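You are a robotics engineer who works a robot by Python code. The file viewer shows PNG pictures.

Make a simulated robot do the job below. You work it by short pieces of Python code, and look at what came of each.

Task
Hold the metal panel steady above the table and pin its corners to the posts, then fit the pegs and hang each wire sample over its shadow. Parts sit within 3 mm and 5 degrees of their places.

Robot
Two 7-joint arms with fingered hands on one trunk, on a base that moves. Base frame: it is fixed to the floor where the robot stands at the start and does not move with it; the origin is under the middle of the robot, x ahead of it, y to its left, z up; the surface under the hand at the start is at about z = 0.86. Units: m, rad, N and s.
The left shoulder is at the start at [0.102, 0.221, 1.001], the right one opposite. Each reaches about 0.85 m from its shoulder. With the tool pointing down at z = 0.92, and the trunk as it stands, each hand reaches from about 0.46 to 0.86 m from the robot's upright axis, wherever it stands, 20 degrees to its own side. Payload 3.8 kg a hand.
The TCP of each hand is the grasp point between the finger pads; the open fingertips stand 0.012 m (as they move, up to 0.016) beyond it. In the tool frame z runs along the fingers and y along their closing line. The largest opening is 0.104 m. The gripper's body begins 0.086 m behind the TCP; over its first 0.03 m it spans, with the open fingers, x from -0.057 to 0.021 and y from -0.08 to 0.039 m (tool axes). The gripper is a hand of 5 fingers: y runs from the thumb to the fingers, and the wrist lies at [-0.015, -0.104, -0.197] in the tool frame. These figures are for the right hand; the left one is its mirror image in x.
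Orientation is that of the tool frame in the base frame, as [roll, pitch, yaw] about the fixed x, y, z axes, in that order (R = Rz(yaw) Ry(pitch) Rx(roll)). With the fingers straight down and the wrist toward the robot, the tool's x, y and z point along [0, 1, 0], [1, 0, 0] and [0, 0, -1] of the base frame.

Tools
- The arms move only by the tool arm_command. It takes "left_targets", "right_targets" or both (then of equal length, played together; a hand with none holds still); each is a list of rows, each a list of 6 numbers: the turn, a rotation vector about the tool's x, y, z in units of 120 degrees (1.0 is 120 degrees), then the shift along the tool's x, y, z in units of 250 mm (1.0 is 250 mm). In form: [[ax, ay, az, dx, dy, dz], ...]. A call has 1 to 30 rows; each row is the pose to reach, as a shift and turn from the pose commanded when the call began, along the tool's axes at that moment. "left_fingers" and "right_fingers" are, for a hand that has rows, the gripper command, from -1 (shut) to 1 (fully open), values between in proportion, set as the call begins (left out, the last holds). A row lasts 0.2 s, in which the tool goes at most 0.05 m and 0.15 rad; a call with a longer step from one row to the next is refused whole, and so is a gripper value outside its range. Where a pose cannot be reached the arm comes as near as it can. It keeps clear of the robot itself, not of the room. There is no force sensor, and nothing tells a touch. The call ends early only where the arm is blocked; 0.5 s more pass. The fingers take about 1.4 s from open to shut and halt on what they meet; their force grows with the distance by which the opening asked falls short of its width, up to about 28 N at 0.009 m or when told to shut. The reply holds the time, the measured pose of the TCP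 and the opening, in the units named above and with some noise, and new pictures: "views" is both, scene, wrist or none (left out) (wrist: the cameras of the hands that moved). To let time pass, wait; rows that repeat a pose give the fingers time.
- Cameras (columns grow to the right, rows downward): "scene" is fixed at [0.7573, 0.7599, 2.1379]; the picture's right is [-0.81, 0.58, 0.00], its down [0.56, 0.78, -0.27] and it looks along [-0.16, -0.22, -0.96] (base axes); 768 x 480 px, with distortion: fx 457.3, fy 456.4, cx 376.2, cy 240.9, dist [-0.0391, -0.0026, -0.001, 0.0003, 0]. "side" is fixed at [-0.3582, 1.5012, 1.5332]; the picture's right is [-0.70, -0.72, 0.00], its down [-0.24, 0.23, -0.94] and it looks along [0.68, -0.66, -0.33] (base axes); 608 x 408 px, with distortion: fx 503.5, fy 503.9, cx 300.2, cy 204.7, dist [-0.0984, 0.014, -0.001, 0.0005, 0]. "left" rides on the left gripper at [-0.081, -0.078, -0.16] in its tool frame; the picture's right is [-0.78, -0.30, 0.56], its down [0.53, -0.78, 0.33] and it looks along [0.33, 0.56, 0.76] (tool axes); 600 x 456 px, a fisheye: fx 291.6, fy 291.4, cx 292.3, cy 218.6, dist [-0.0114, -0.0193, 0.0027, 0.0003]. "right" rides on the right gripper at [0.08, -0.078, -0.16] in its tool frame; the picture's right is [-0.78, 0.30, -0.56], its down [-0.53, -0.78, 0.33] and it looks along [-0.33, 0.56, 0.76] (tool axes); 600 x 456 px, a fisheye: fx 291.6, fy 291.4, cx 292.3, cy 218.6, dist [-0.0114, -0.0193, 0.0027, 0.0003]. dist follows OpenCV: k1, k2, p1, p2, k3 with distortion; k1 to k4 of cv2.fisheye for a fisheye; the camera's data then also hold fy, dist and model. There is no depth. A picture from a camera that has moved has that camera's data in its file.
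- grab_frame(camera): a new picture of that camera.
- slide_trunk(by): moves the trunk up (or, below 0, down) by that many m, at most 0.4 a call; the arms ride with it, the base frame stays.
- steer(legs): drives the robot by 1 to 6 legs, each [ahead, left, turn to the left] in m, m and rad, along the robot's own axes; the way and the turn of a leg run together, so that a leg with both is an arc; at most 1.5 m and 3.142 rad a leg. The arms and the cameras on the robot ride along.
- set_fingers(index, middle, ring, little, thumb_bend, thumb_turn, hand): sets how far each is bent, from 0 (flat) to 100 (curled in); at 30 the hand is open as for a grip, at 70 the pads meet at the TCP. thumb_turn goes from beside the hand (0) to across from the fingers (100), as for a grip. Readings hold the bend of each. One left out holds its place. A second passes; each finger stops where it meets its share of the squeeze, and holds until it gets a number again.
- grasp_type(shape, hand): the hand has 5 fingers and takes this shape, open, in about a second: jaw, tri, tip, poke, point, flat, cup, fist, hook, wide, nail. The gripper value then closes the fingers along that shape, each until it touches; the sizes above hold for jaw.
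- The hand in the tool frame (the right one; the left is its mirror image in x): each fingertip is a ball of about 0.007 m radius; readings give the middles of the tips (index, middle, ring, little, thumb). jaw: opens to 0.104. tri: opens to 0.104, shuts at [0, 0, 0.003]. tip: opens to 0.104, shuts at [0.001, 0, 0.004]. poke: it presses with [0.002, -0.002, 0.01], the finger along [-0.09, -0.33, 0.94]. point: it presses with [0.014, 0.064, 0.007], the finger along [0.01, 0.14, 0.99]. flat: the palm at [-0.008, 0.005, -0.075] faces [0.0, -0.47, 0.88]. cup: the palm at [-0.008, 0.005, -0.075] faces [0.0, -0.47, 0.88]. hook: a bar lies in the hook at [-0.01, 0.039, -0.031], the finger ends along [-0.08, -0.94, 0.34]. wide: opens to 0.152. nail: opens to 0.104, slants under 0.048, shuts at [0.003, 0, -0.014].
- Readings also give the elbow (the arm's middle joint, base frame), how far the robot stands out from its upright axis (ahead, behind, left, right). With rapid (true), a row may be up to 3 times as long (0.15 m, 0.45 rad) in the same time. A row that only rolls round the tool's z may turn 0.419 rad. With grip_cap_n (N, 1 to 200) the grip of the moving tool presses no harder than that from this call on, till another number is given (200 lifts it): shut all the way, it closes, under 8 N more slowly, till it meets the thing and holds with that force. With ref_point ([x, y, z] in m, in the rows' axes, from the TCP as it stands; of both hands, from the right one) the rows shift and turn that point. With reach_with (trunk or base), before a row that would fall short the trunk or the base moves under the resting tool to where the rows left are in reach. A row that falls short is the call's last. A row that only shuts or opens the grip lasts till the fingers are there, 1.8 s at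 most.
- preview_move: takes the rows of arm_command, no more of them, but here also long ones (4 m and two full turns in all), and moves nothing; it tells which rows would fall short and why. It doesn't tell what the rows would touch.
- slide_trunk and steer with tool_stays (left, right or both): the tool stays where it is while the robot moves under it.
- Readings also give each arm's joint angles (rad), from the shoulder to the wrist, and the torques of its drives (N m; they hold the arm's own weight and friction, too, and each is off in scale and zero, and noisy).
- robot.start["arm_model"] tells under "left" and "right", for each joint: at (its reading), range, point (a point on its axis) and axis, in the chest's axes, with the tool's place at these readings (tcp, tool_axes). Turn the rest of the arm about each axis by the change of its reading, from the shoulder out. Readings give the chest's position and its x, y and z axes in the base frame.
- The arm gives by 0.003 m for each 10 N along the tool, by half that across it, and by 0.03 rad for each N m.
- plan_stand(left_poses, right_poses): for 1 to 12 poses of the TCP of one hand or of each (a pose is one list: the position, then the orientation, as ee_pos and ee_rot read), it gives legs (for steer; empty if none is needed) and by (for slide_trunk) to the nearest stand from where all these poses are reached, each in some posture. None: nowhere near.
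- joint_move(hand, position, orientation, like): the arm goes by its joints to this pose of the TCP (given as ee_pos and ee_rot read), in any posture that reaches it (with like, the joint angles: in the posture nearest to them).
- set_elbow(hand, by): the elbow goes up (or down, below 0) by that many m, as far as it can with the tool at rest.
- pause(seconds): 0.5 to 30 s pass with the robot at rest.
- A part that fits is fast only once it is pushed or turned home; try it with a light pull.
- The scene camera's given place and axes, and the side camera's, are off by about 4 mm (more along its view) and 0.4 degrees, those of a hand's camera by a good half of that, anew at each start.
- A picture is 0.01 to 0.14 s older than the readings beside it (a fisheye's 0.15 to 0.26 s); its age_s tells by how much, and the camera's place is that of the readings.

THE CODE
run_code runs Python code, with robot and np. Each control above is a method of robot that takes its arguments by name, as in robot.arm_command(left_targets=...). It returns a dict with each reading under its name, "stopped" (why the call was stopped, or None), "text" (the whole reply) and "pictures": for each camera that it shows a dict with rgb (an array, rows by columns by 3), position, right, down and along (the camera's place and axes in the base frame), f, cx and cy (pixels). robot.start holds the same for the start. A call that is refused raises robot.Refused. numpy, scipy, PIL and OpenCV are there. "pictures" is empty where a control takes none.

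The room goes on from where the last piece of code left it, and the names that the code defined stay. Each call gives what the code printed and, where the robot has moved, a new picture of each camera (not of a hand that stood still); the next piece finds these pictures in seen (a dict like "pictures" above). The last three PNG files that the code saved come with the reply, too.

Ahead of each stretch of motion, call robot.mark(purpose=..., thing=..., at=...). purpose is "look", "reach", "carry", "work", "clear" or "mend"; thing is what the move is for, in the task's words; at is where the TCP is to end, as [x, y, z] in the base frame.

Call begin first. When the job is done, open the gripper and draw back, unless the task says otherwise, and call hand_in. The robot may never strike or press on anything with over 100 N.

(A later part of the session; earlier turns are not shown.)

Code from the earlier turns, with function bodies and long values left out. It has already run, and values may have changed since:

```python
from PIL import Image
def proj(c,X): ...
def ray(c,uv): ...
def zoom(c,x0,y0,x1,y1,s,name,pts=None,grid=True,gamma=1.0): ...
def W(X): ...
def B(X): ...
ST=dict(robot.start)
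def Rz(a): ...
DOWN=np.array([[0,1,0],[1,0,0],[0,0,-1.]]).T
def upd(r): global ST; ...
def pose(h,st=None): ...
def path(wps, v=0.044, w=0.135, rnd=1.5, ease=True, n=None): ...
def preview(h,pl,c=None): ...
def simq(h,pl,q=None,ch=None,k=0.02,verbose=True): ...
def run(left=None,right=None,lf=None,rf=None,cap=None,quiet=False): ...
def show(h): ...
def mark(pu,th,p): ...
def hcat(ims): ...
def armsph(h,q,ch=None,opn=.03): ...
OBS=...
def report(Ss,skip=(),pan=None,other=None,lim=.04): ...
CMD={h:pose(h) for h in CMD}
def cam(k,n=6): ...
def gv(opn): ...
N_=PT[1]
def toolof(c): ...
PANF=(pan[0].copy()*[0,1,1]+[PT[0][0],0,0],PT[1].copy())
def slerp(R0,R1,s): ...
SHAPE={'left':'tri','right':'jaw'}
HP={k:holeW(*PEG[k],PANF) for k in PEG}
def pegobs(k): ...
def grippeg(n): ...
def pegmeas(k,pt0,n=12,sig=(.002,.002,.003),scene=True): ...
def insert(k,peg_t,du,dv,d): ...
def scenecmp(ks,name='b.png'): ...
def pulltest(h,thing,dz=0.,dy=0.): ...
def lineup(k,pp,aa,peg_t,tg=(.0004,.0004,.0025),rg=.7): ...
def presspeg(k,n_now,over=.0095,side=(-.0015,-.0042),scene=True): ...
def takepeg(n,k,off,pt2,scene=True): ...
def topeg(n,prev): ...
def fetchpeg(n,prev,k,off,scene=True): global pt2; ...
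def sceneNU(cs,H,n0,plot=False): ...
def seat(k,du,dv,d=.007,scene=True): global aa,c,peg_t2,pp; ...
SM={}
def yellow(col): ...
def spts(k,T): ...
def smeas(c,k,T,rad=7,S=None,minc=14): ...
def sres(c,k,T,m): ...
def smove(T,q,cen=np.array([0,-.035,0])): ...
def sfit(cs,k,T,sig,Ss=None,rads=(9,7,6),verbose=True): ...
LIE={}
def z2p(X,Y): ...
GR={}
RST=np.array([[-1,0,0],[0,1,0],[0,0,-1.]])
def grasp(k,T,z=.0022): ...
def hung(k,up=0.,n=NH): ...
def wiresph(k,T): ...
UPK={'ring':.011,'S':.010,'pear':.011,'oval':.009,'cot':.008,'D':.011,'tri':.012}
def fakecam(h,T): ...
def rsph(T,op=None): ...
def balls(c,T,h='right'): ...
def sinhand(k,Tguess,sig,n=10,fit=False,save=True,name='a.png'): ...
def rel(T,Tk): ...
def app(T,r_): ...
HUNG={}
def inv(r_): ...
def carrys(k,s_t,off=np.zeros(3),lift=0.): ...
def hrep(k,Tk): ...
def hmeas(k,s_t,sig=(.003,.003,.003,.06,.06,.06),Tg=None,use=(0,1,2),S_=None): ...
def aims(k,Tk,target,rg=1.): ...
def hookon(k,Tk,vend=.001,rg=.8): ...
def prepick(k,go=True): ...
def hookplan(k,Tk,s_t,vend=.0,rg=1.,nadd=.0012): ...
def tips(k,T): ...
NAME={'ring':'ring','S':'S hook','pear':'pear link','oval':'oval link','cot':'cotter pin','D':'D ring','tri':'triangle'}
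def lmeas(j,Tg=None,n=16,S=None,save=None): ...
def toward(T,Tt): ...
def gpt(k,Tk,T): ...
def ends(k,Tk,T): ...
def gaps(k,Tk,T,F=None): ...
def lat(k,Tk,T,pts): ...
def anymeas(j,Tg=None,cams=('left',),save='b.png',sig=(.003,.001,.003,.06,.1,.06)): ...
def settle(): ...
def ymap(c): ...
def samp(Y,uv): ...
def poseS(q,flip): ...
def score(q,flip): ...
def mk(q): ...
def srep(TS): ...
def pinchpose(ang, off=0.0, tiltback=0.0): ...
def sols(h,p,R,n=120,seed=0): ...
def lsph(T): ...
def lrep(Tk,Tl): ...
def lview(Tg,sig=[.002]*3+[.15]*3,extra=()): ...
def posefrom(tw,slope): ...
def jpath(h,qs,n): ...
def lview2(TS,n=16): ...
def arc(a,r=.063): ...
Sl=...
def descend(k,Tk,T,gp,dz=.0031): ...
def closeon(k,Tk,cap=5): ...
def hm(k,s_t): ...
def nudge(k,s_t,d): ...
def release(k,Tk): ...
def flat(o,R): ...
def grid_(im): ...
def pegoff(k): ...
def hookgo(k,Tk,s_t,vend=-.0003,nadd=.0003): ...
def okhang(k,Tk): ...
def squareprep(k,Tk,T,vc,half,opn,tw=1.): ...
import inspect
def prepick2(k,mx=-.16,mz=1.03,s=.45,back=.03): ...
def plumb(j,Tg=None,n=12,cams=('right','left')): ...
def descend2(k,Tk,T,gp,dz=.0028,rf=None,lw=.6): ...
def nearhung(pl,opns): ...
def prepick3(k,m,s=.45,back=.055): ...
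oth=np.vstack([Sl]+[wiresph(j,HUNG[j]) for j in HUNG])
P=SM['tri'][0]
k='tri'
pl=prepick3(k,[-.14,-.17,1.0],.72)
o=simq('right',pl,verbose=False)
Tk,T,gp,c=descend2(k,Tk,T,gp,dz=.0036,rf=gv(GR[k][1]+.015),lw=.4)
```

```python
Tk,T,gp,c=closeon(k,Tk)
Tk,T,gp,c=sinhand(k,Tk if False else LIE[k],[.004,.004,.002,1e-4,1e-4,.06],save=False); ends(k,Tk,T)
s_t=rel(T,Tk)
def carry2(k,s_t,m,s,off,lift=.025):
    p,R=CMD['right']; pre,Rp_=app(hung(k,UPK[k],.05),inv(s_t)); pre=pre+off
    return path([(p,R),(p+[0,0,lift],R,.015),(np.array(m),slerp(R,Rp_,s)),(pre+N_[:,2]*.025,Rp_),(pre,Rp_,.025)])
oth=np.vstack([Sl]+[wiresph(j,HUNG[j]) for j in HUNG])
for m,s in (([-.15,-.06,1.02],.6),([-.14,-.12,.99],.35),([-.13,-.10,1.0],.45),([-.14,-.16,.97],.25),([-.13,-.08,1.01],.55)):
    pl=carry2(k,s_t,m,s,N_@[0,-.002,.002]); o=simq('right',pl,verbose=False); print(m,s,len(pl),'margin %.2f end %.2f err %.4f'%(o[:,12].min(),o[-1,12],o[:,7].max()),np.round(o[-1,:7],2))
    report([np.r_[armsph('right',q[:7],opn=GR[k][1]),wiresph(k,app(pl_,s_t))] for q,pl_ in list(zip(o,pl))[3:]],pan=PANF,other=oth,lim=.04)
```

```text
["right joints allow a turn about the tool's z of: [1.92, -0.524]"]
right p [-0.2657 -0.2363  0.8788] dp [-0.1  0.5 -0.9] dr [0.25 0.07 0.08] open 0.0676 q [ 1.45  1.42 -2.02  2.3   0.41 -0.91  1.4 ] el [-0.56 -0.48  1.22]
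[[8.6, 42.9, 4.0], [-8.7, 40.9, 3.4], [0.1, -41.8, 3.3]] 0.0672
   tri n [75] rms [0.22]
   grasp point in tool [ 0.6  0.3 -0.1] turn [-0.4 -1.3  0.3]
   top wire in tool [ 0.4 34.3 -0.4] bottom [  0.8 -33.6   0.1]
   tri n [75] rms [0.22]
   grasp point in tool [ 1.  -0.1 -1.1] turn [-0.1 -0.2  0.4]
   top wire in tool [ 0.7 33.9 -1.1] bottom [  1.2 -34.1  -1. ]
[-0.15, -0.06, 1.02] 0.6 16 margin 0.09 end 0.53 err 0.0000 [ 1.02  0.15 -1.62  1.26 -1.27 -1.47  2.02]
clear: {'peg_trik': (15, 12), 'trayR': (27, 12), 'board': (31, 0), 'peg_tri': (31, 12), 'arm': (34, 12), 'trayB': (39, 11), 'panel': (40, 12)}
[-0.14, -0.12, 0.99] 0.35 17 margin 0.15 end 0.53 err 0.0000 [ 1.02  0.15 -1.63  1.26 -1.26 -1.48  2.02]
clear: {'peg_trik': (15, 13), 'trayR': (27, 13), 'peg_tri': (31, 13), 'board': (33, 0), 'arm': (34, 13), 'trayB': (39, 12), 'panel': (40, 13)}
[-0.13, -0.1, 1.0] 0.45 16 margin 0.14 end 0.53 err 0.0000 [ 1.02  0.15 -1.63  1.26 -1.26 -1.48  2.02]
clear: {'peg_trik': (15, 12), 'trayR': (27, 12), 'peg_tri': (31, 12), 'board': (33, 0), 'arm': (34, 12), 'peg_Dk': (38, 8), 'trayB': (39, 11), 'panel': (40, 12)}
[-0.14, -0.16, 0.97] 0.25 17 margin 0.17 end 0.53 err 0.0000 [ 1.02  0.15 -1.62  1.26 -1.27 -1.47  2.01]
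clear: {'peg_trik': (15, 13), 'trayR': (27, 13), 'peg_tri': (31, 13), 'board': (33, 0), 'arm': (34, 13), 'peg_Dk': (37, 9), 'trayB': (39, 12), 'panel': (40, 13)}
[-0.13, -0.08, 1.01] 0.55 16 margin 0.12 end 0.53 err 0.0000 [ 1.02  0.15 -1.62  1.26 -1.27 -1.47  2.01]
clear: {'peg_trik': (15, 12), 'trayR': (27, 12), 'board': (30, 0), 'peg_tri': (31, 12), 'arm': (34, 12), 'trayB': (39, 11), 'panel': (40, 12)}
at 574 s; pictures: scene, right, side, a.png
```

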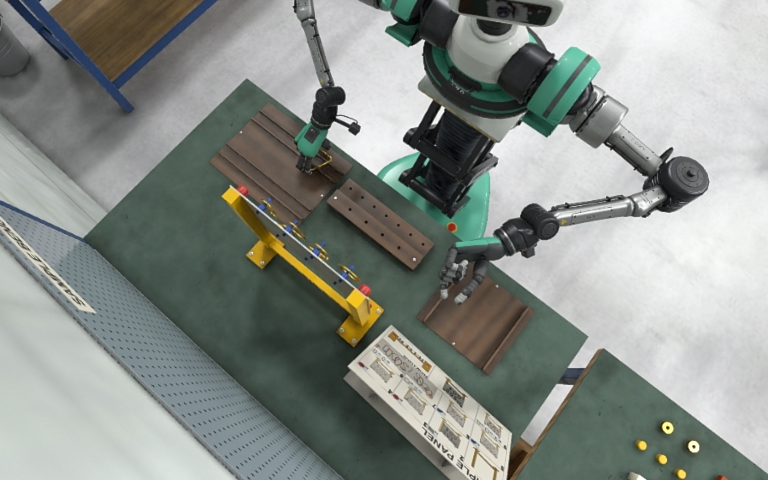

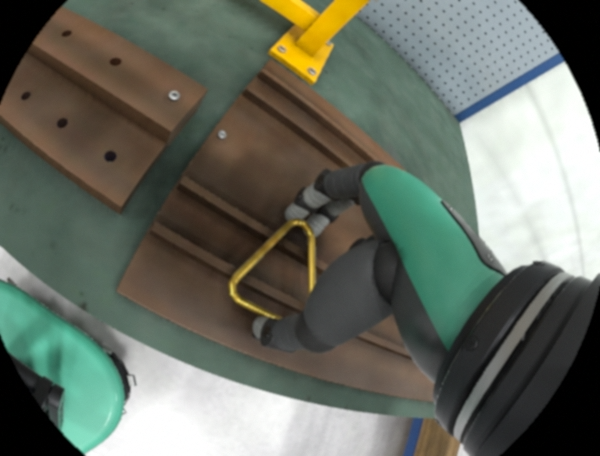

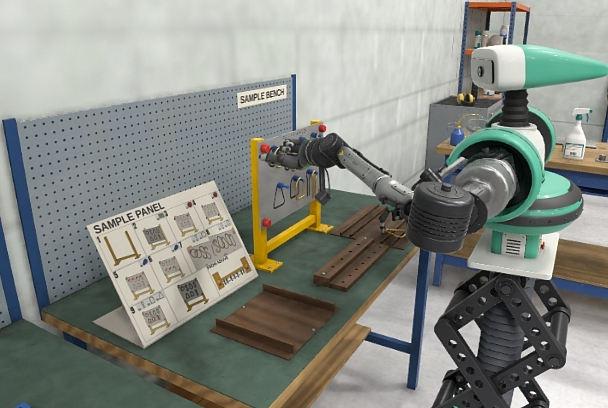

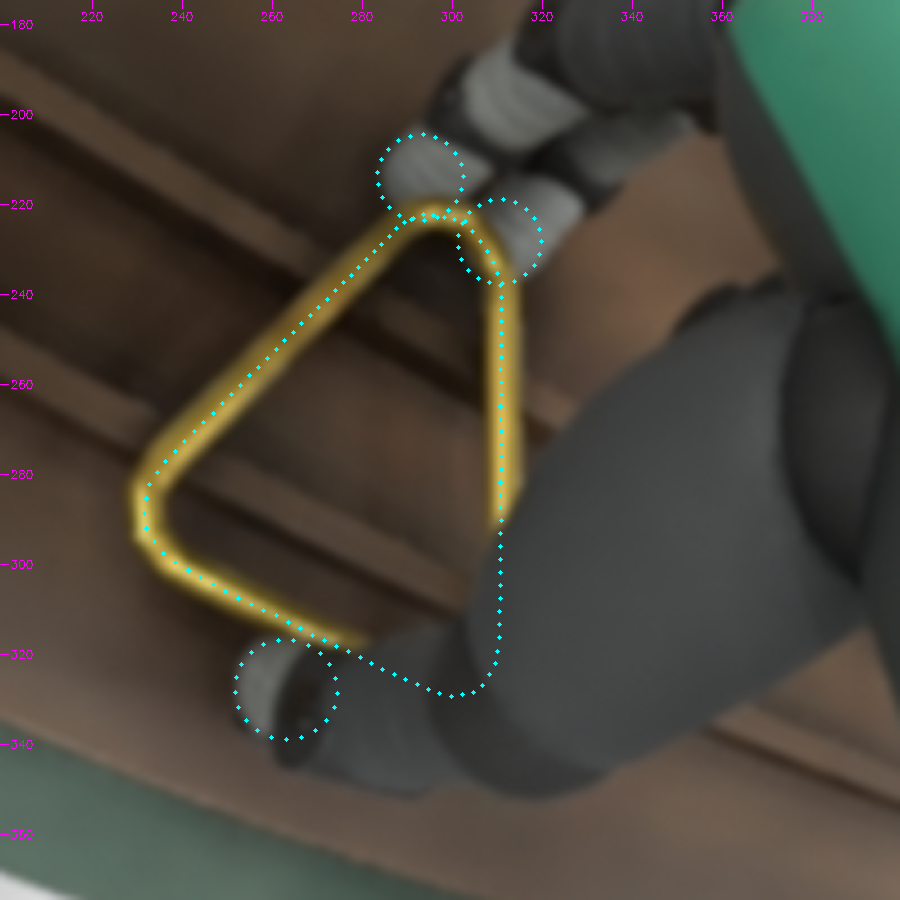

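```python
pl=carry2(k,s_t,[-.14,-.12,.99],.35,N_@[0,-.002,.004]); preview('right',pl)
mark('carry','wire sample (%s)'%NAME[k],app(hung(k),inv(s_t))[0])
run(right=pl); settle()
Tk,T,s_t=hm(k,s_t); ends(k,Tk,T); print(np.round(np.array(ST['right_fingertips'])[[0,1,4]]*1e3,1).tolist(),ST['right_opening'])
lag=pose('right')[0]-CMD['right'][0]-np.array([-.0003,0,.0004]); print(np.round(lag*1e3,1))
pl=hookplan(k,(Tk[0]-.75*lag,Tk[1]),s_t,vend=.0001,nadd=.001)
nearhung(pl,(GR[k][1],GR[k][1]+.014))
```

```text
every row is in reach
right fingertips at the last pose, as now bent (base frame): [[0.674, 0.545, 1.115], [0.679, 0.528, 1.114], [0.619, 0.493, 1.067], [0.617, 0.482, 1.066], [0.676, 0.535, 1.03]]
["right joints allow a turn about the tool's z of: [1.396, -5.236]"]
right p [-0.0538  0.0883  1.0718] dp [-0.4  0.6 -0.8] dr [ 0.21  0.26 -0.21] open 0.0351 q [ 1.22  0.12 -1.9   1.27 -0.99 -1.64  2.09] el [-0.36 -0.2   1.12]
  cam: pan 113 0.30 frame 42 0.59 [-1.2 -1.   1.9  0.7  0.8 -0.1]
   tri n [0] rms [0]
   top off (u,v,n) [-0.8 11.2 51. ] turn (u,v,n) [-0.1 -0.  -0.2]
   tri n [0, 11] rms [0, 0.15]
   top off (u,v,n) [ 3.9 10.4 60.3] turn (u,v,n) [10.   0.1 -4.8]
   in hand [ -3.9  30.2 -10.5] [-10.2  -0.1   5. ]
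   top wire in tool [ -4.1  33.  -11. ] bottom [  1.8 -33.7   1.1]
[[7.8, 14.3, 4.7], [-9.3, 12.3, 4.1], [-0.4, -16.8, 2.4]] 0.0164
[ 0.2  0.9 -1.6]
6 rows, margin 0.42 err 0.0000 q end [ 1.14  0.17 -1.7   1.29 -1.   -1.38  1.94]
clear: {'peg_tri': (-6, 5), 'peg_trik': (-2, 5), 'panel': (2, 4), 'arm': (25, 2)}
  tip 0 [-10.7 -19.8  10.2]
  tip 1 [  6.5 -20.2  11. ]
  tip 4 [  0.2 -49.2  17.9]
ring 0.073 [40. 32. 28. 30. 36. 38.]
ring 0.087 [35. 26. 22. 24. 30. 33.]
S 0.073 [33. 28. 25. 25. 28. 29.]
S 0.087 [29. 26. 23. 23. 26. 27.]
at 579 s; pictures: scene, right, side, a.png
```

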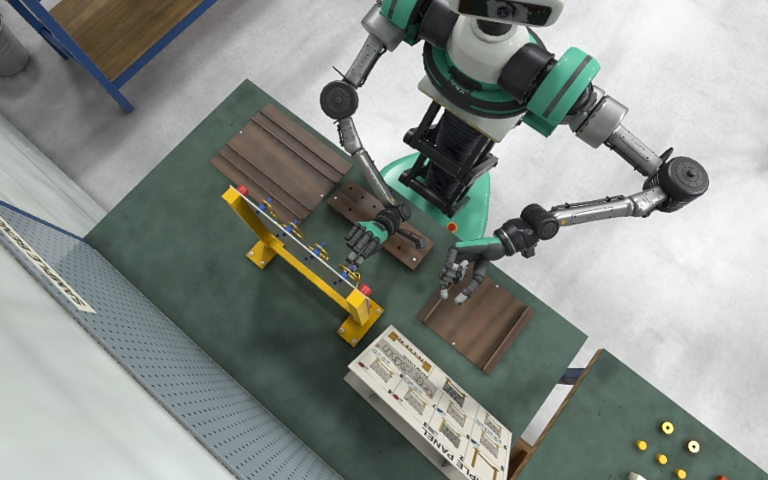

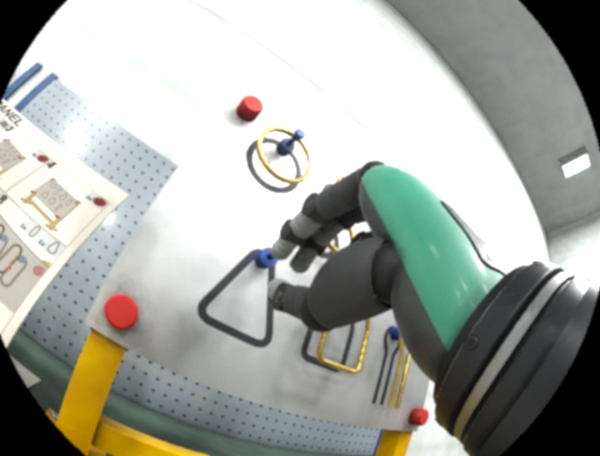

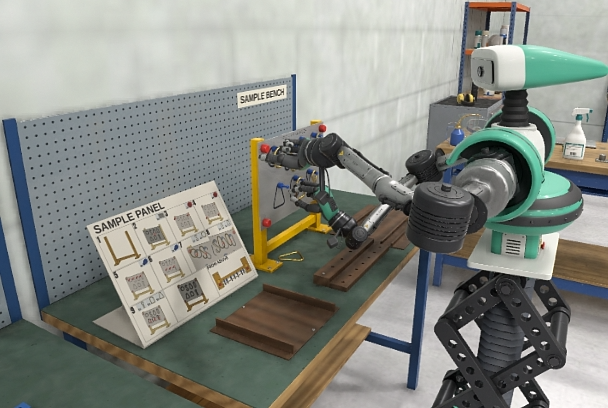

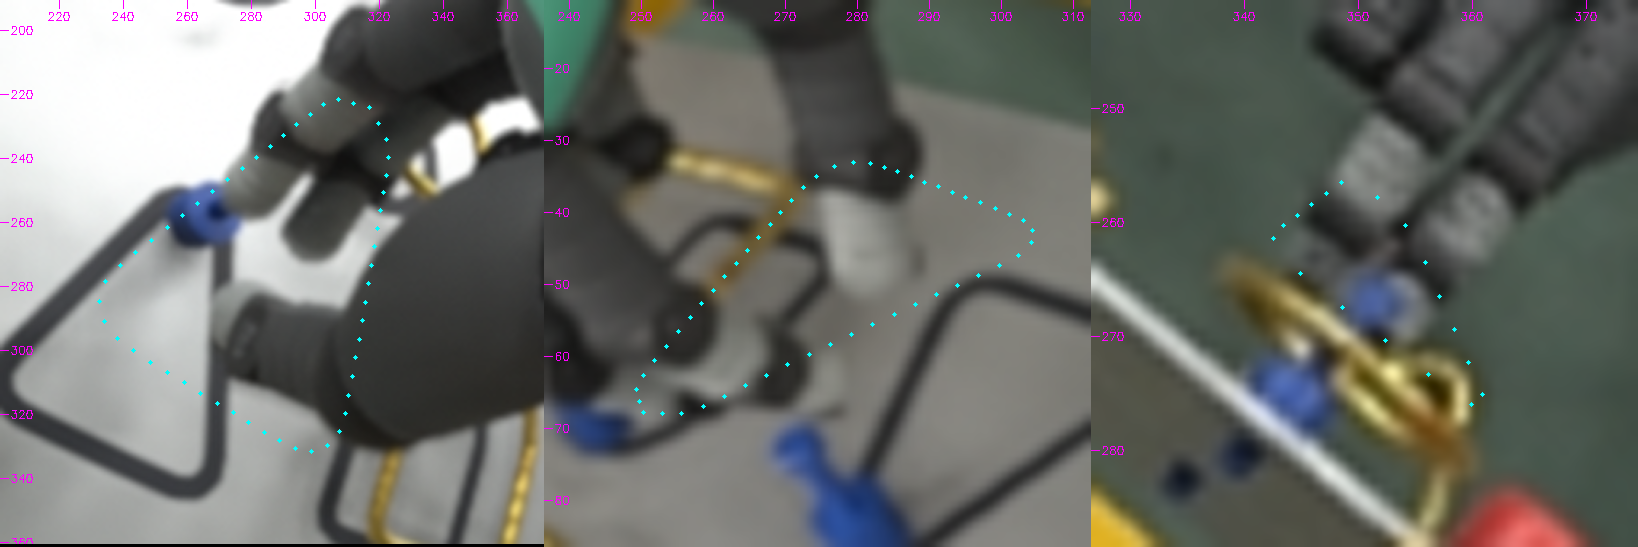

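```python
settle()
cs=cam('side',24); cc=cam('scene',24); cl=cam('left',12); cr=cam('right',8)
a=zoom(cs,250,230,330,290,11,None); b=zoom(cc,325,250,405,320,9.4,None)
Image.fromarray(hcat([a,b])).save('a.png')
Image.fromarray(cl['rgb']).resize((1200,912),Image.BICUBIC).save('b.png')
print(ST['right_opening'])
print([n for n in ('OBST','BOX','BOXES','OBS') if n in globals()])
```

```text
0.0
['OBS']
at 580 s; pictures: scene, right, side, a.png, b.png
```

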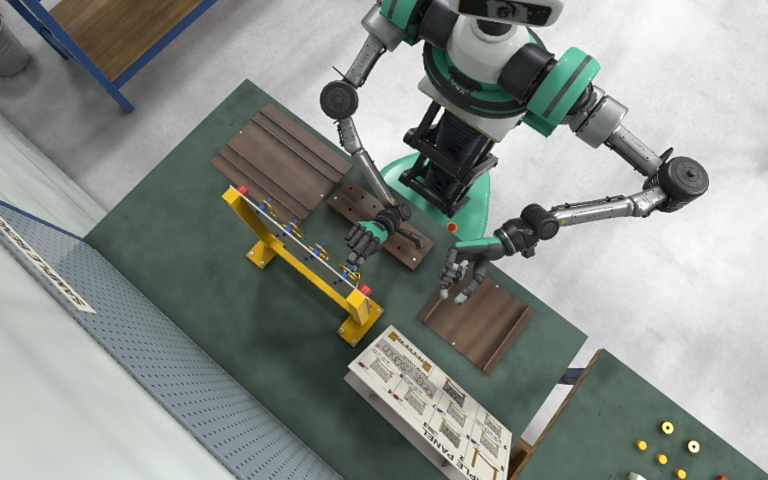

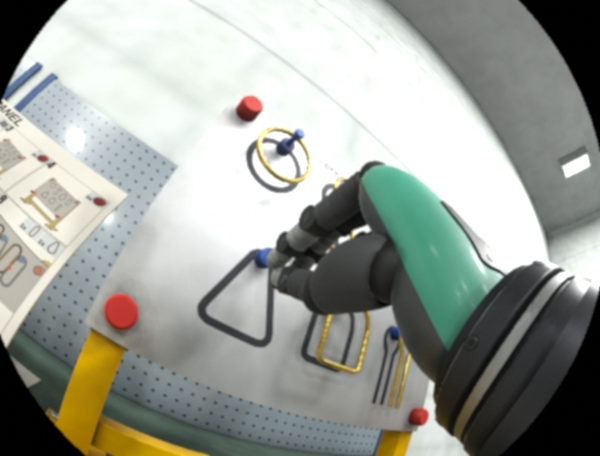

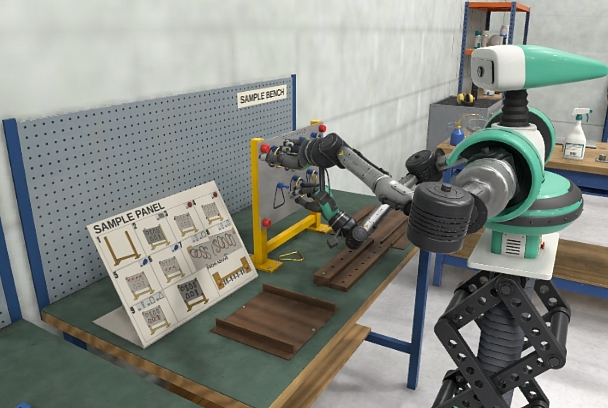

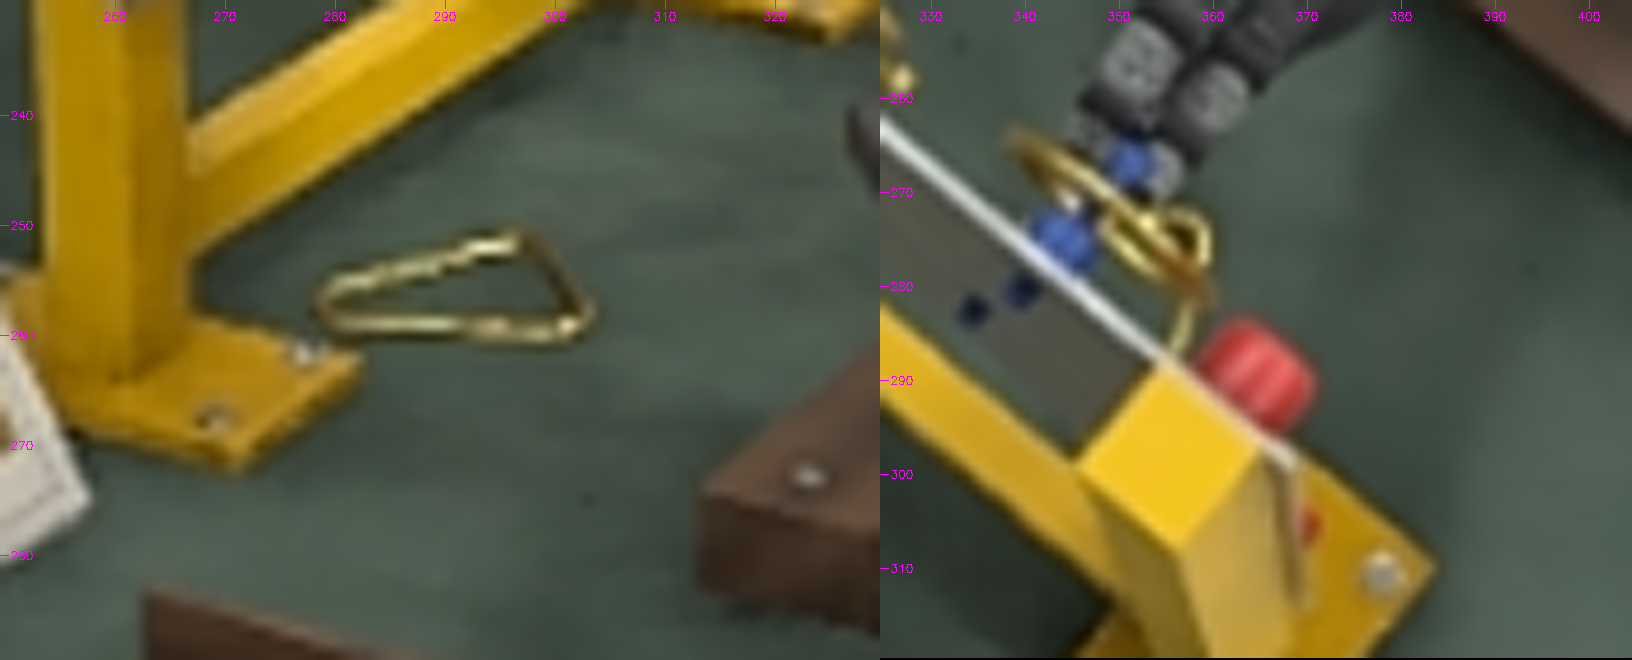

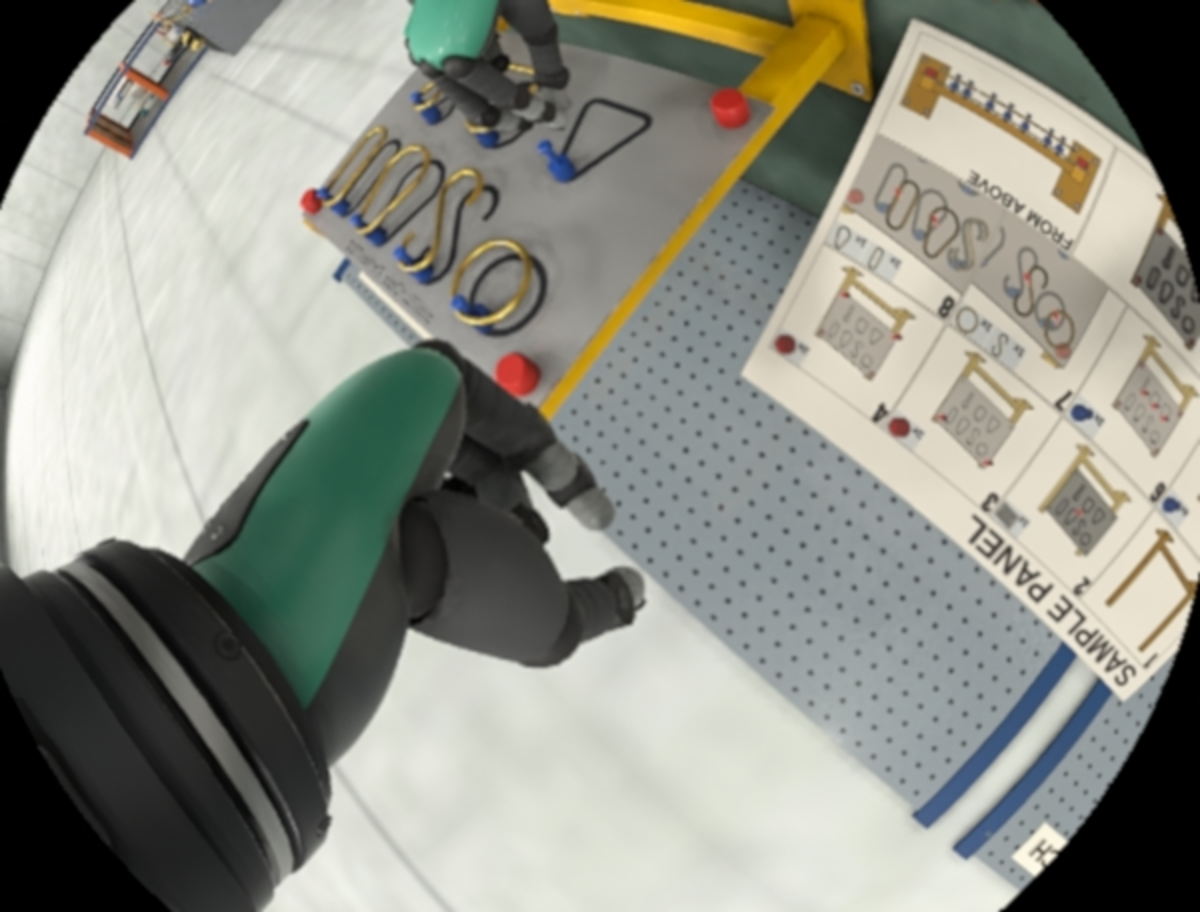

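```python
for n,b in OBS.items(): print(n,np.round(b[0],3),np.round(b[1],3))
print('PANF',np.round(PANF[0],4),np.round(N_,3), {j:np.round(HP[j],3).tolist() for j in HP})
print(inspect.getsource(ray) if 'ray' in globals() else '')
def onz(c,u,v,z):
    o=W(c['position']); d=W(np.array(c['position'])+ray(c,u,v))-o; return o+d*(z-o[2])/d[2]
try:
    for uv in ((278.5,257),(297,251),(303,258.5)): print(np.round(onz(cs,*uv,.8645),4))
except Exception as e: print('ERR',e)
```

```text
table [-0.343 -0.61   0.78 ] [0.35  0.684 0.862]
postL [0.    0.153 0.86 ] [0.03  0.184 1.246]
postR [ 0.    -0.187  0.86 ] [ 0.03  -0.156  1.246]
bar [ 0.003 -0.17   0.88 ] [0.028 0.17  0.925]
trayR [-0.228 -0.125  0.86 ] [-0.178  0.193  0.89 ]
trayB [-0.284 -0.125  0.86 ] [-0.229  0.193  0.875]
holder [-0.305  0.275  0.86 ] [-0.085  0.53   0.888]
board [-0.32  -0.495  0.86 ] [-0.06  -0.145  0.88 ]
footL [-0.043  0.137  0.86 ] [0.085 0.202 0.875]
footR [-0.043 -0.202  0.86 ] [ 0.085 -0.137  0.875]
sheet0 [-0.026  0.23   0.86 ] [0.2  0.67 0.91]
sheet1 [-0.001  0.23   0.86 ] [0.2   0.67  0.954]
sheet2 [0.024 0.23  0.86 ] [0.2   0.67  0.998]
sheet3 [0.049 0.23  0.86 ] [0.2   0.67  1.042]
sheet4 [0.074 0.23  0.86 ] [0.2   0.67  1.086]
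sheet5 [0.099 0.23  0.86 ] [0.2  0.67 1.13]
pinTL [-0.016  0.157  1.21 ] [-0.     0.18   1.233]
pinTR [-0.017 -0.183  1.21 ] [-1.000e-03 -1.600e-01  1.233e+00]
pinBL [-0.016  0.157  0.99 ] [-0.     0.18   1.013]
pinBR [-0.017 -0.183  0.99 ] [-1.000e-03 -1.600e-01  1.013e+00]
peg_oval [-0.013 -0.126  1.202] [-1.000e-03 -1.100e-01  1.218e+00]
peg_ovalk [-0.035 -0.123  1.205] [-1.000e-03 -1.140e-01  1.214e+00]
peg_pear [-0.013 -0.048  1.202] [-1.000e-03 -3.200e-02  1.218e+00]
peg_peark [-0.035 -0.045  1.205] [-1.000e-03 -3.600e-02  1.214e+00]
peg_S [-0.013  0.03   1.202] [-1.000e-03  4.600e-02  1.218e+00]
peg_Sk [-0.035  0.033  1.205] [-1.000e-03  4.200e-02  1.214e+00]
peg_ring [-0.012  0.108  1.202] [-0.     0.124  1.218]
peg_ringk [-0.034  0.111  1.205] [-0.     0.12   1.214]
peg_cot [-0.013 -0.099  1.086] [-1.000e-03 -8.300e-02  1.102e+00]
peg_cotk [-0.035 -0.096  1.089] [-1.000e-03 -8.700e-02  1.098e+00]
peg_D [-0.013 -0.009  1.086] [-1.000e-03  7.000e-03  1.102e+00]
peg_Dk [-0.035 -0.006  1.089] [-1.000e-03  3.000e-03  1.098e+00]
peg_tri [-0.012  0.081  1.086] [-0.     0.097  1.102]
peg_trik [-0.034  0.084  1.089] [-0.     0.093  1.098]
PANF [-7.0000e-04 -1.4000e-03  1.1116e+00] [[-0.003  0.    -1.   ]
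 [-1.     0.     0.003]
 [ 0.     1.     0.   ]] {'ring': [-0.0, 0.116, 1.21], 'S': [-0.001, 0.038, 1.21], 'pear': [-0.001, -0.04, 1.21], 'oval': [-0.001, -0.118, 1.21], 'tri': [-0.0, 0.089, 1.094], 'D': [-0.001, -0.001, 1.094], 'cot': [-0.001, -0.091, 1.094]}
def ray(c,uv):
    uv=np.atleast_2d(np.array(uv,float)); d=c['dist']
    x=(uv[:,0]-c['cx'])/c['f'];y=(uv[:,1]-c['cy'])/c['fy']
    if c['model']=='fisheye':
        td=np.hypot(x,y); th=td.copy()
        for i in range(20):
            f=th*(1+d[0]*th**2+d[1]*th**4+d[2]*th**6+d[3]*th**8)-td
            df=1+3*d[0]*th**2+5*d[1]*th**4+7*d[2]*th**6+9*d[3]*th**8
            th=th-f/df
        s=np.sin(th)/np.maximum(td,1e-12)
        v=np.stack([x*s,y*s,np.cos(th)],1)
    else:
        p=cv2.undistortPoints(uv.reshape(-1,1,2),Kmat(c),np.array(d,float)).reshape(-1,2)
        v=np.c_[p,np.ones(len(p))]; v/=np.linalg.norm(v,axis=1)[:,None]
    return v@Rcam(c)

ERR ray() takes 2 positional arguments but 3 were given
at 580 s; pictures: none, as the robot has not moved
```

```python
def onz(c,u,v,z):
    o=W(c['position']); d=W(np.array(c['position'])+ray(c,[u,v])[0])-o; return o+d*(z-o[2])/d[2]
pp=[onz(cs,*uv,.8645) for uv in ((278.5,257),(297,251),(303,258.5))]
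for a in pp: print(np.round(a,4))
print([np.round(np.linalg.norm(pp[i]-pp[j])*1e3,1) for i,j in ((0,1),(0,2),(1,2))])
best=[]
for ia in range(3):
    ap=pp[ia]; mid=(pp[(ia+1)%3]+pp[(ia+2)%3])/2; y=(ap-mid)/np.linalg.norm(ap-mid); z=np.array([0,0,1.]); x=np.cross(y,z)
    T0=((ap+mid)/2+y*.030,np.c_[x,y,z])
    T1,ms=sfit([cs,cc],'tri',T0,[.01,.01,.0005,1e-4,1e-4,.3],rads=(14,10,7,6))
    print(ia,np.round(T1[0],4),'apex dir',np.round(np.degrees(np.arctan2(T1[1][1,1],T1[1][0,1])),1)); best.append(T1)
ims=[]
for T1 in best[:1]:
    ims+= [zoom(cs,265,235,315,275,14,None,proj(cs,B(spts('tri',T1)))[::2]),zoom(cc,335,260,380,300,14,None,proj(cc,B(spts('tri',T1)))[::2])]
Image.fromarray(hcat(ims)).save('a.png')
```

```text
[-0.0078  0.1047  0.8645]
[-0.0348  0.0375  0.8645]
[-0.0788  0.076   0.8645]
[np.float64(72.4), np.float64(76.6), np.float64(58.5)]
   tri n [63, 14] rms [0.4, 0.5]
0 [-0.0135  0.1049  0.8636] apex dir 46.0
   tri n [47, 11] rms [0.44, 0.44]
1 [-0.0232  0.0374  0.8633] apex dir -60.6
   tri n [51, 10] rms [0.65, 0.22]
2 [-0.0875  0.068   0.8639] apex dir -172.8
at 580 s; pictures: a.png
```

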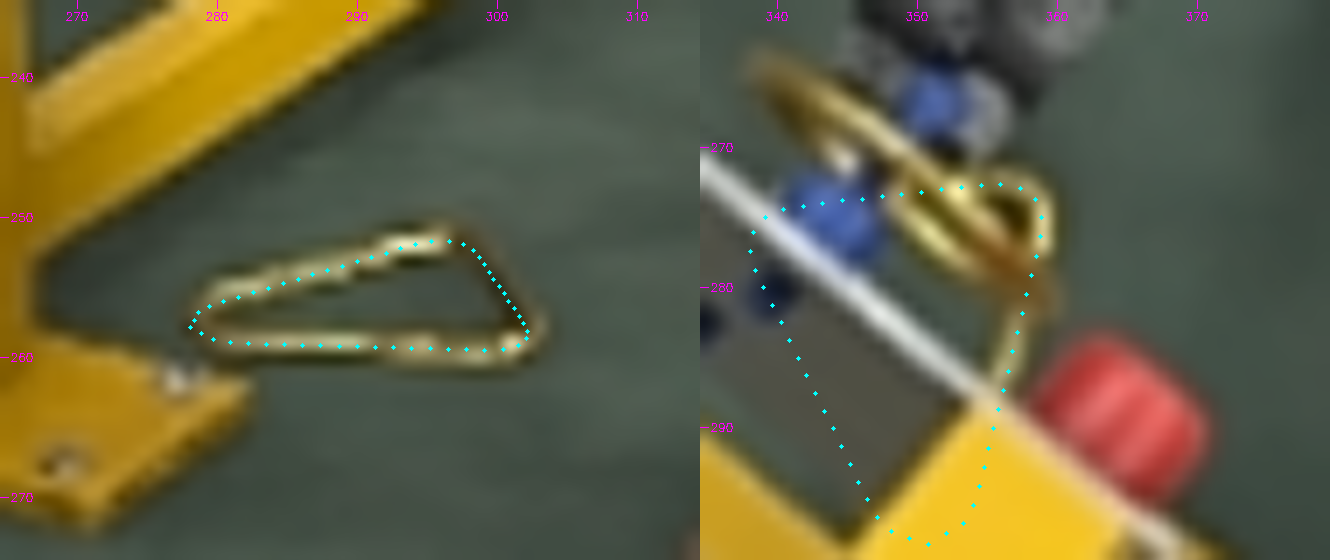

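```python
TL=best[0]
P=SM['tri'][0]; seg=np.linalg.norm(np.roll(P,-1,0)-P,axis=1); COM=((P+np.roll(P,-1,0))/2*seg[:,None]).sum(0)/seg.sum(); print('COM',COM*1e3,'len',seg.sum())
print(np.round(P[(P[:,0]<-.018)&(P[:,1]<-.048)]*1e3,1).tolist())
print('pear apex',np.round(SM['pear'][0][:12]*1e3,1).tolist())
print(np.round(DOWN,2), RST)
cw=spts('tri',TL); ic=np.argmin(cw[:,0]); print(np.round(cw[ic],4),P[ic]); comw=TL[0]+TL[1]@np.r_[COM,0]; print(comw)
p,R=CMD['right']; Rd=Rz(-6)@DOWN; pre=np.array([-.098,.083,.915])
pl=path([(p,R),(p+[-.035,0,0],R,.03),(np.array([-.115,.085,1.0]),slerp(R,Rd,.55)),(pre+[-.005,0,.03],Rd),(pre,Rd,.03)])
o=simq('right',pl); oth=np.vstack([Sl]+[wiresph(j,HUNG[j]) for j in HUNG])
report([armsph('right',q[:7],opn=.02) for q in o[1:]],pan=PANF,other=oth,lim=.06)
report([armsph('right',o[-1,:7],opn=.104)],pan=PANF,other=oth,lim=.06)
preview('right',pl)
```

```text
COM [-8.97454512e-03 -3.64902096e+01] len 0.2122445176217506
[[-18.0, -65.3], [-20.0, -65.2], [-22.0, -65.0], [-24.0, -64.7], [-25.8, -63.8], [-27.5, -62.7], [-28.6, -61.1], [-29.2, -59.2], [-29.5, -57.2], [-29.3, -55.2], [-28.8, -53.3], [-28.2, -51.4], [-27.5, -49.5]]
pear apex [[0.0, 6.0], [1.9, 5.2], [3.7, 4.5], [5.6, 3.6], [7.4, 2.7], [8.9, 1.5], [10.1, -0.1], [11.2, -1.8], [12.0, -3.6], [12.6, -5.6], [13.0, -7.5], [13.5, -9.5]]
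[[ 0.  1.  0.]
 [ 1.  0.  0.]
 [ 0.  0. -1.]] [[-1.  0.  0.]
 [ 0.  1.  0.]
 [ 0.  0. -1.]]
[-0.0768  0.0789  0.8636] [-0.02751987 -0.06274882]
[-0.03880875  0.07866889  0.8635652 ]
[ 1.16  0.17 -1.85  1.41 -1.06 -1.66  1.99] err 0.000 0.00 elbow [-0.36 -0.22  1.11] m 0.35
[ 1.09  0.24 -1.73  1.59 -0.94 -1.58  1.84] err 0.000 0.00 elbow [-0.37 -0.23  1.09] m 0.43
[ 1.02  0.27 -1.59  1.71 -0.74 -1.52  1.68] err 0.000 0.00 elbow [-0.38 -0.24  1.08] m 0.49
[ 0.96  0.27 -1.45  1.77 -0.5  -1.51  1.53] err 0.000 0.00 elbow [-0.39 -0.24  1.07] m 0.50
[ 0.94  0.24 -1.31  1.75 -0.24 -1.51  1.39] err 0.000 0.00 elbow [-0.39 -0.23  1.07] m 0.50
[ 0.94  0.18 -1.19  1.64  0.02 -1.52  1.26] err 0.000 0.00 elbow [-0.39 -0.22  1.07] m 0.48
[ 0.97  0.11 -1.1   1.46  0.24 -1.54  1.15] err 0.000 0.00 elbow [-0.38 -0.2   1.08] m 0.47
[ 0.96  0.09 -1.11  1.38  0.25 -1.47  1.14] err 0.000 0.00 elbow [-0.38 -0.2   1.08] m 0.50
clear: {'peg_trik': (37, 0), 'table': (42, 14), 'trayB': (42, 0), 'trayR': (44, 0), 'arm': (51, 12), 'panel': (56, 14), 'bar': (58, 14), 'peg_tri': (59, 0)}
clear: {'trayR': (24, 0), 'bar': (25, 0), 'panel': (36, 0), 'table': (42, 0), 'footL': (56, 0), 'arm': (59, 0)}
every row is in reach
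right fingertips at the last pose, as now bent (base frame): [[0.632, 0.527, 0.911], [0.636, 0.51, 0.911], [0.629, 0.492, 0.973], [0.63, 0.481, 0.979], [0.625, 0.517, 0.912]]
at 580 s; pictures: scene, side
```

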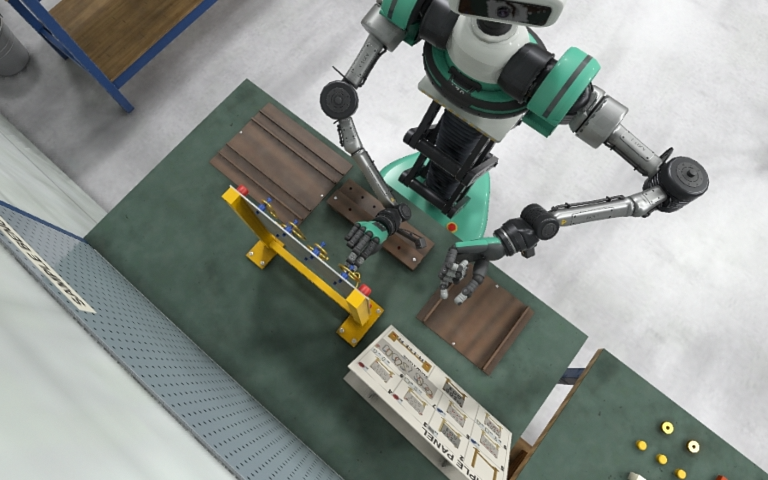

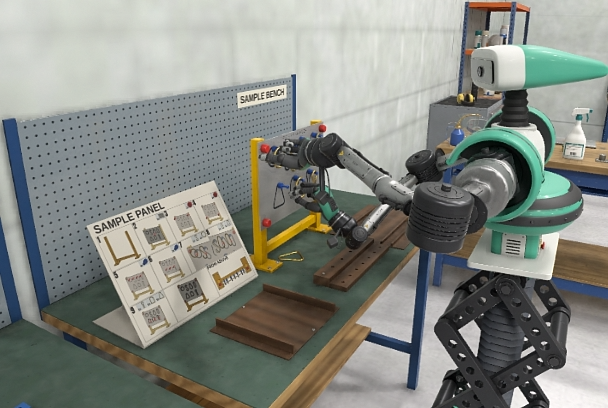

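```python
p,R=CMD['right']; Rd=DOWN.copy(); pre=np.array([-.096,.082,.912])
pl=path([(p,R),(p+[-.035,0,0],R,.03),(np.array([-.115,.085,1.0]),slerp(R,Rd,.55)),(pre+[-.005,0,.03],Rd),(pre,Rd,.03)])
mark('mend','wire sample (%s)'%NAME['tri'],[-.077,.079,.856])
run(right=pl)
r=upd(robot.grasp_type(shape='nail',hand='right')); SHAPE['right']='nail'; settle()
print(np.round(np.array(ST['right_fingertips'])*1e3,1).tolist(),ST['right_opening']); show('right')
c=cam('right',12); T=toolof(c)
TL1,ms=sfit([c],'tri',TL,[.005,.005,.002,1e-4,1e-4,.1],[rsph(T)],rads=(14,9,7,6))
print(np.round(TL1[0],4),np.round(np.degrees(np.arctan2(TL1[1][1,1],TL1[1][0,1])),1))
uv=proj(c,B(spts('tri',TL1))); u,v=uv.mean(0)
zoom(c,u-90,v-90,u+110,v+110,4.5,'a.png',np.r_[uv,balls(c,T)])
```

```text
["right joints allow a turn about the tool's z of: [1.222, -1.92]"]
right p [-0.0957  0.0825  0.9105] dp [ 0.3  0.5 -1.5] dr [-0.06  0.32  0.11] open 0.0 q [ 1.16  0.19 -1.38  1.39  0.51 -1.33  1.22] el [-0.36 -0.22  1.12]
[[-0.9, 57.8, 1.7], [-8.9, -3.2, -47.1], [-25.3, -7.0, -55.5], [-37.4, -7.8, -61.1], [-0.1, -59.6, 1.8]] 0.0979
right p [-0.0957  0.0825  0.9107] dp [ 0.3  0.5 -1.3] dr [0.06 0.21 0.11] open 0.0979 q [ 1.16  0.19 -1.38  1.39  0.51 -1.33  1.22] el [-0.36 -0.22  1.12]
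   tri n [106] rms [0.15]
[-0.0117  0.1034  0.8625] 44.9
at 585 s; pictures: scene, right, side, a.png
```

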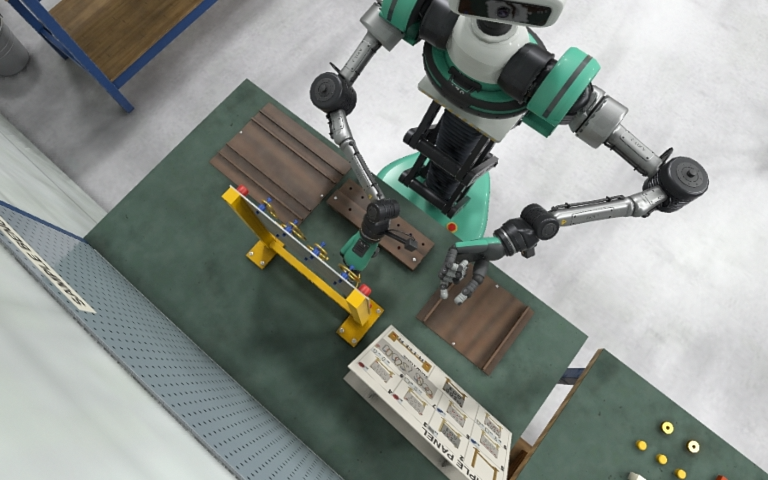

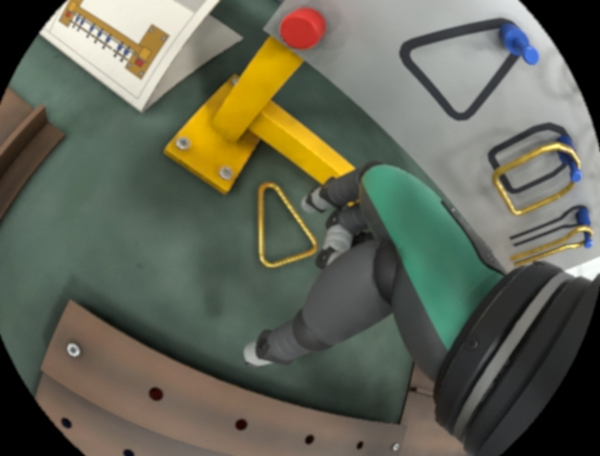

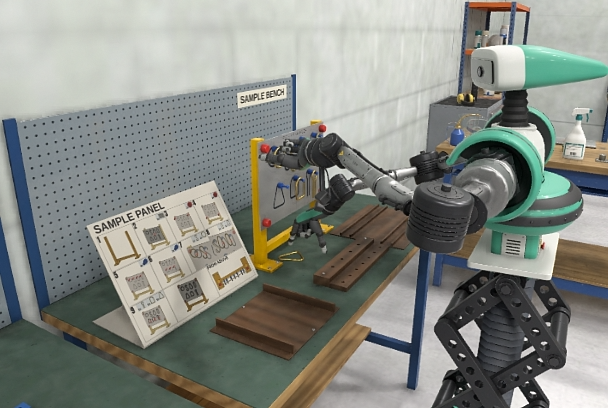

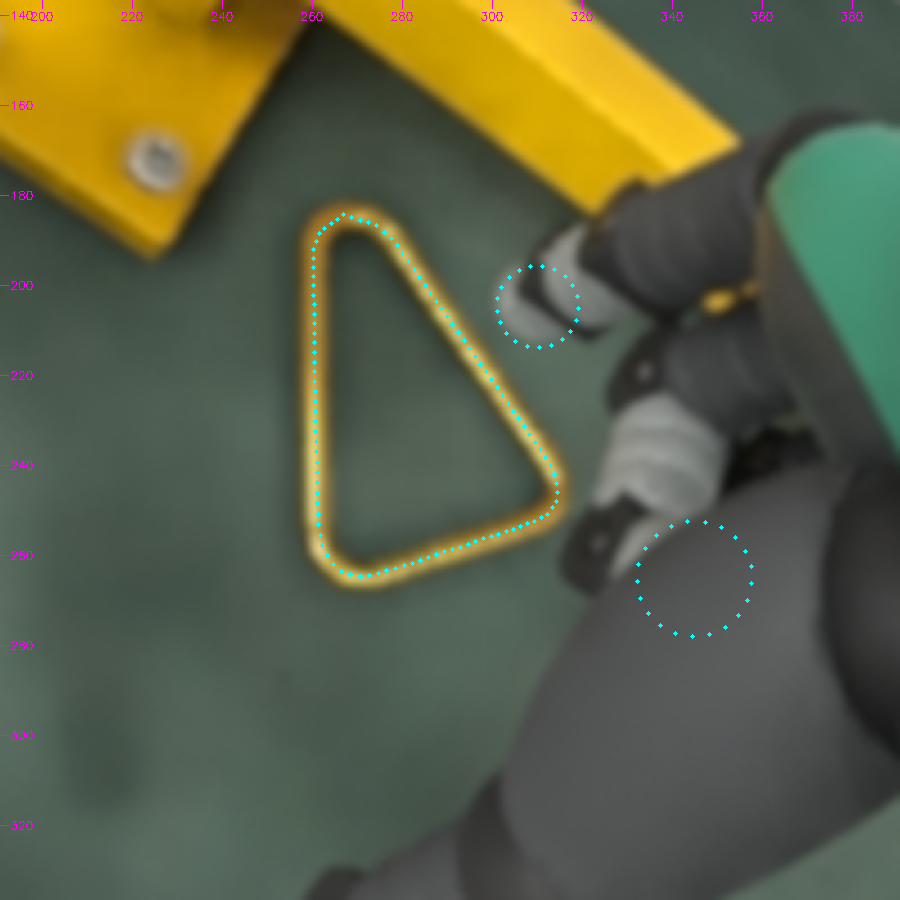

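```python
CN=np.array([-.0275,-.0627,0])   # near corner in the sample frame
TL=TL1; cw=TL[0]+TL[1]@CN; comw=TL[0]+TL[1]@np.r_[COM,0]; yaw=np.degrees(np.arctan2(*(comw-cw)[[1,0]])); print(np.round(cw,4),yaw)
p,R=CMD['right']; Rd=Rz(yaw)@DOWN; p1=np.array([cw[0]+.001,cw[1]-.0025,.8765])
pl=path([(p,R),(p1+[-.004,0,.015],Rd,.012),(p1,Rd,.01)],rnd=1)
o=simq('right',pl,verbose=False); report([armsph('right',q[:7],opn=w) for q,w in zip(o,np.linspace(.09,.017,len(o)))],pan=PANF,other=oth,lim=.05)
run(right=pl,rf=gv(.017)); settle()
ft=np.array(ST['right_fingertips']); print(np.round(ft*1e3,1).tolist(),ST['right_opening'])
c=cam('right',12); T=toolof(c)
TL1,ms=sfit([c],'tri',TL,[.004,.004,.002,1e-4,1e-4,.1],[rsph(T)])
print(np.round(TL1[0],4),np.round(np.degrees(np.arctan2(TL1[1][1,1],TL1[1][0,1])),1),'corner in tool',np.round(T[1].T@(TL1[0]+TL1[1]@CN-T[0])*1e3,1))
uv=proj(c,B(spts('tri',TL1)))
zoom(c,210,150,390,330,5,'a.png',np.r_[uv,balls(c,T)])
```

```text
[-0.0755  0.0787  0.8625] -1.4664981329978486
clear: {'table': (3, 4), 'bar': (22, 2), 'trayR': (29, 0), 'panel': (39, 2), 'footL': (46, 4)}
["right joints allow a turn about the tool's z of: [0.873, -1.571]"]
right p [-0.0744  0.0776  0.8761] dp [ 0.1  1.5 -0.4] dr [0.01 0.38 0.43] open 0.0273 q [ 1.13  0.14 -1.39  1.23  0.48 -1.23  1.21] el [-0.36 -0.21  1.11]
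[[2.7, 15.6, -13.7], [-8.9, -3.2, -47.1], [-25.3, -7.0, -55.5], [-36.8, -8.3, -61.8], [2.4, -20.0, -15.2]] 0.0196
   tri n [78] rms [0.25]
[-0.0112  0.1029  0.863 ] 44.5 corner in tool [ 1.  -3.1 13.1]
at 587 s; pictures: scene, right, side, a.png
```

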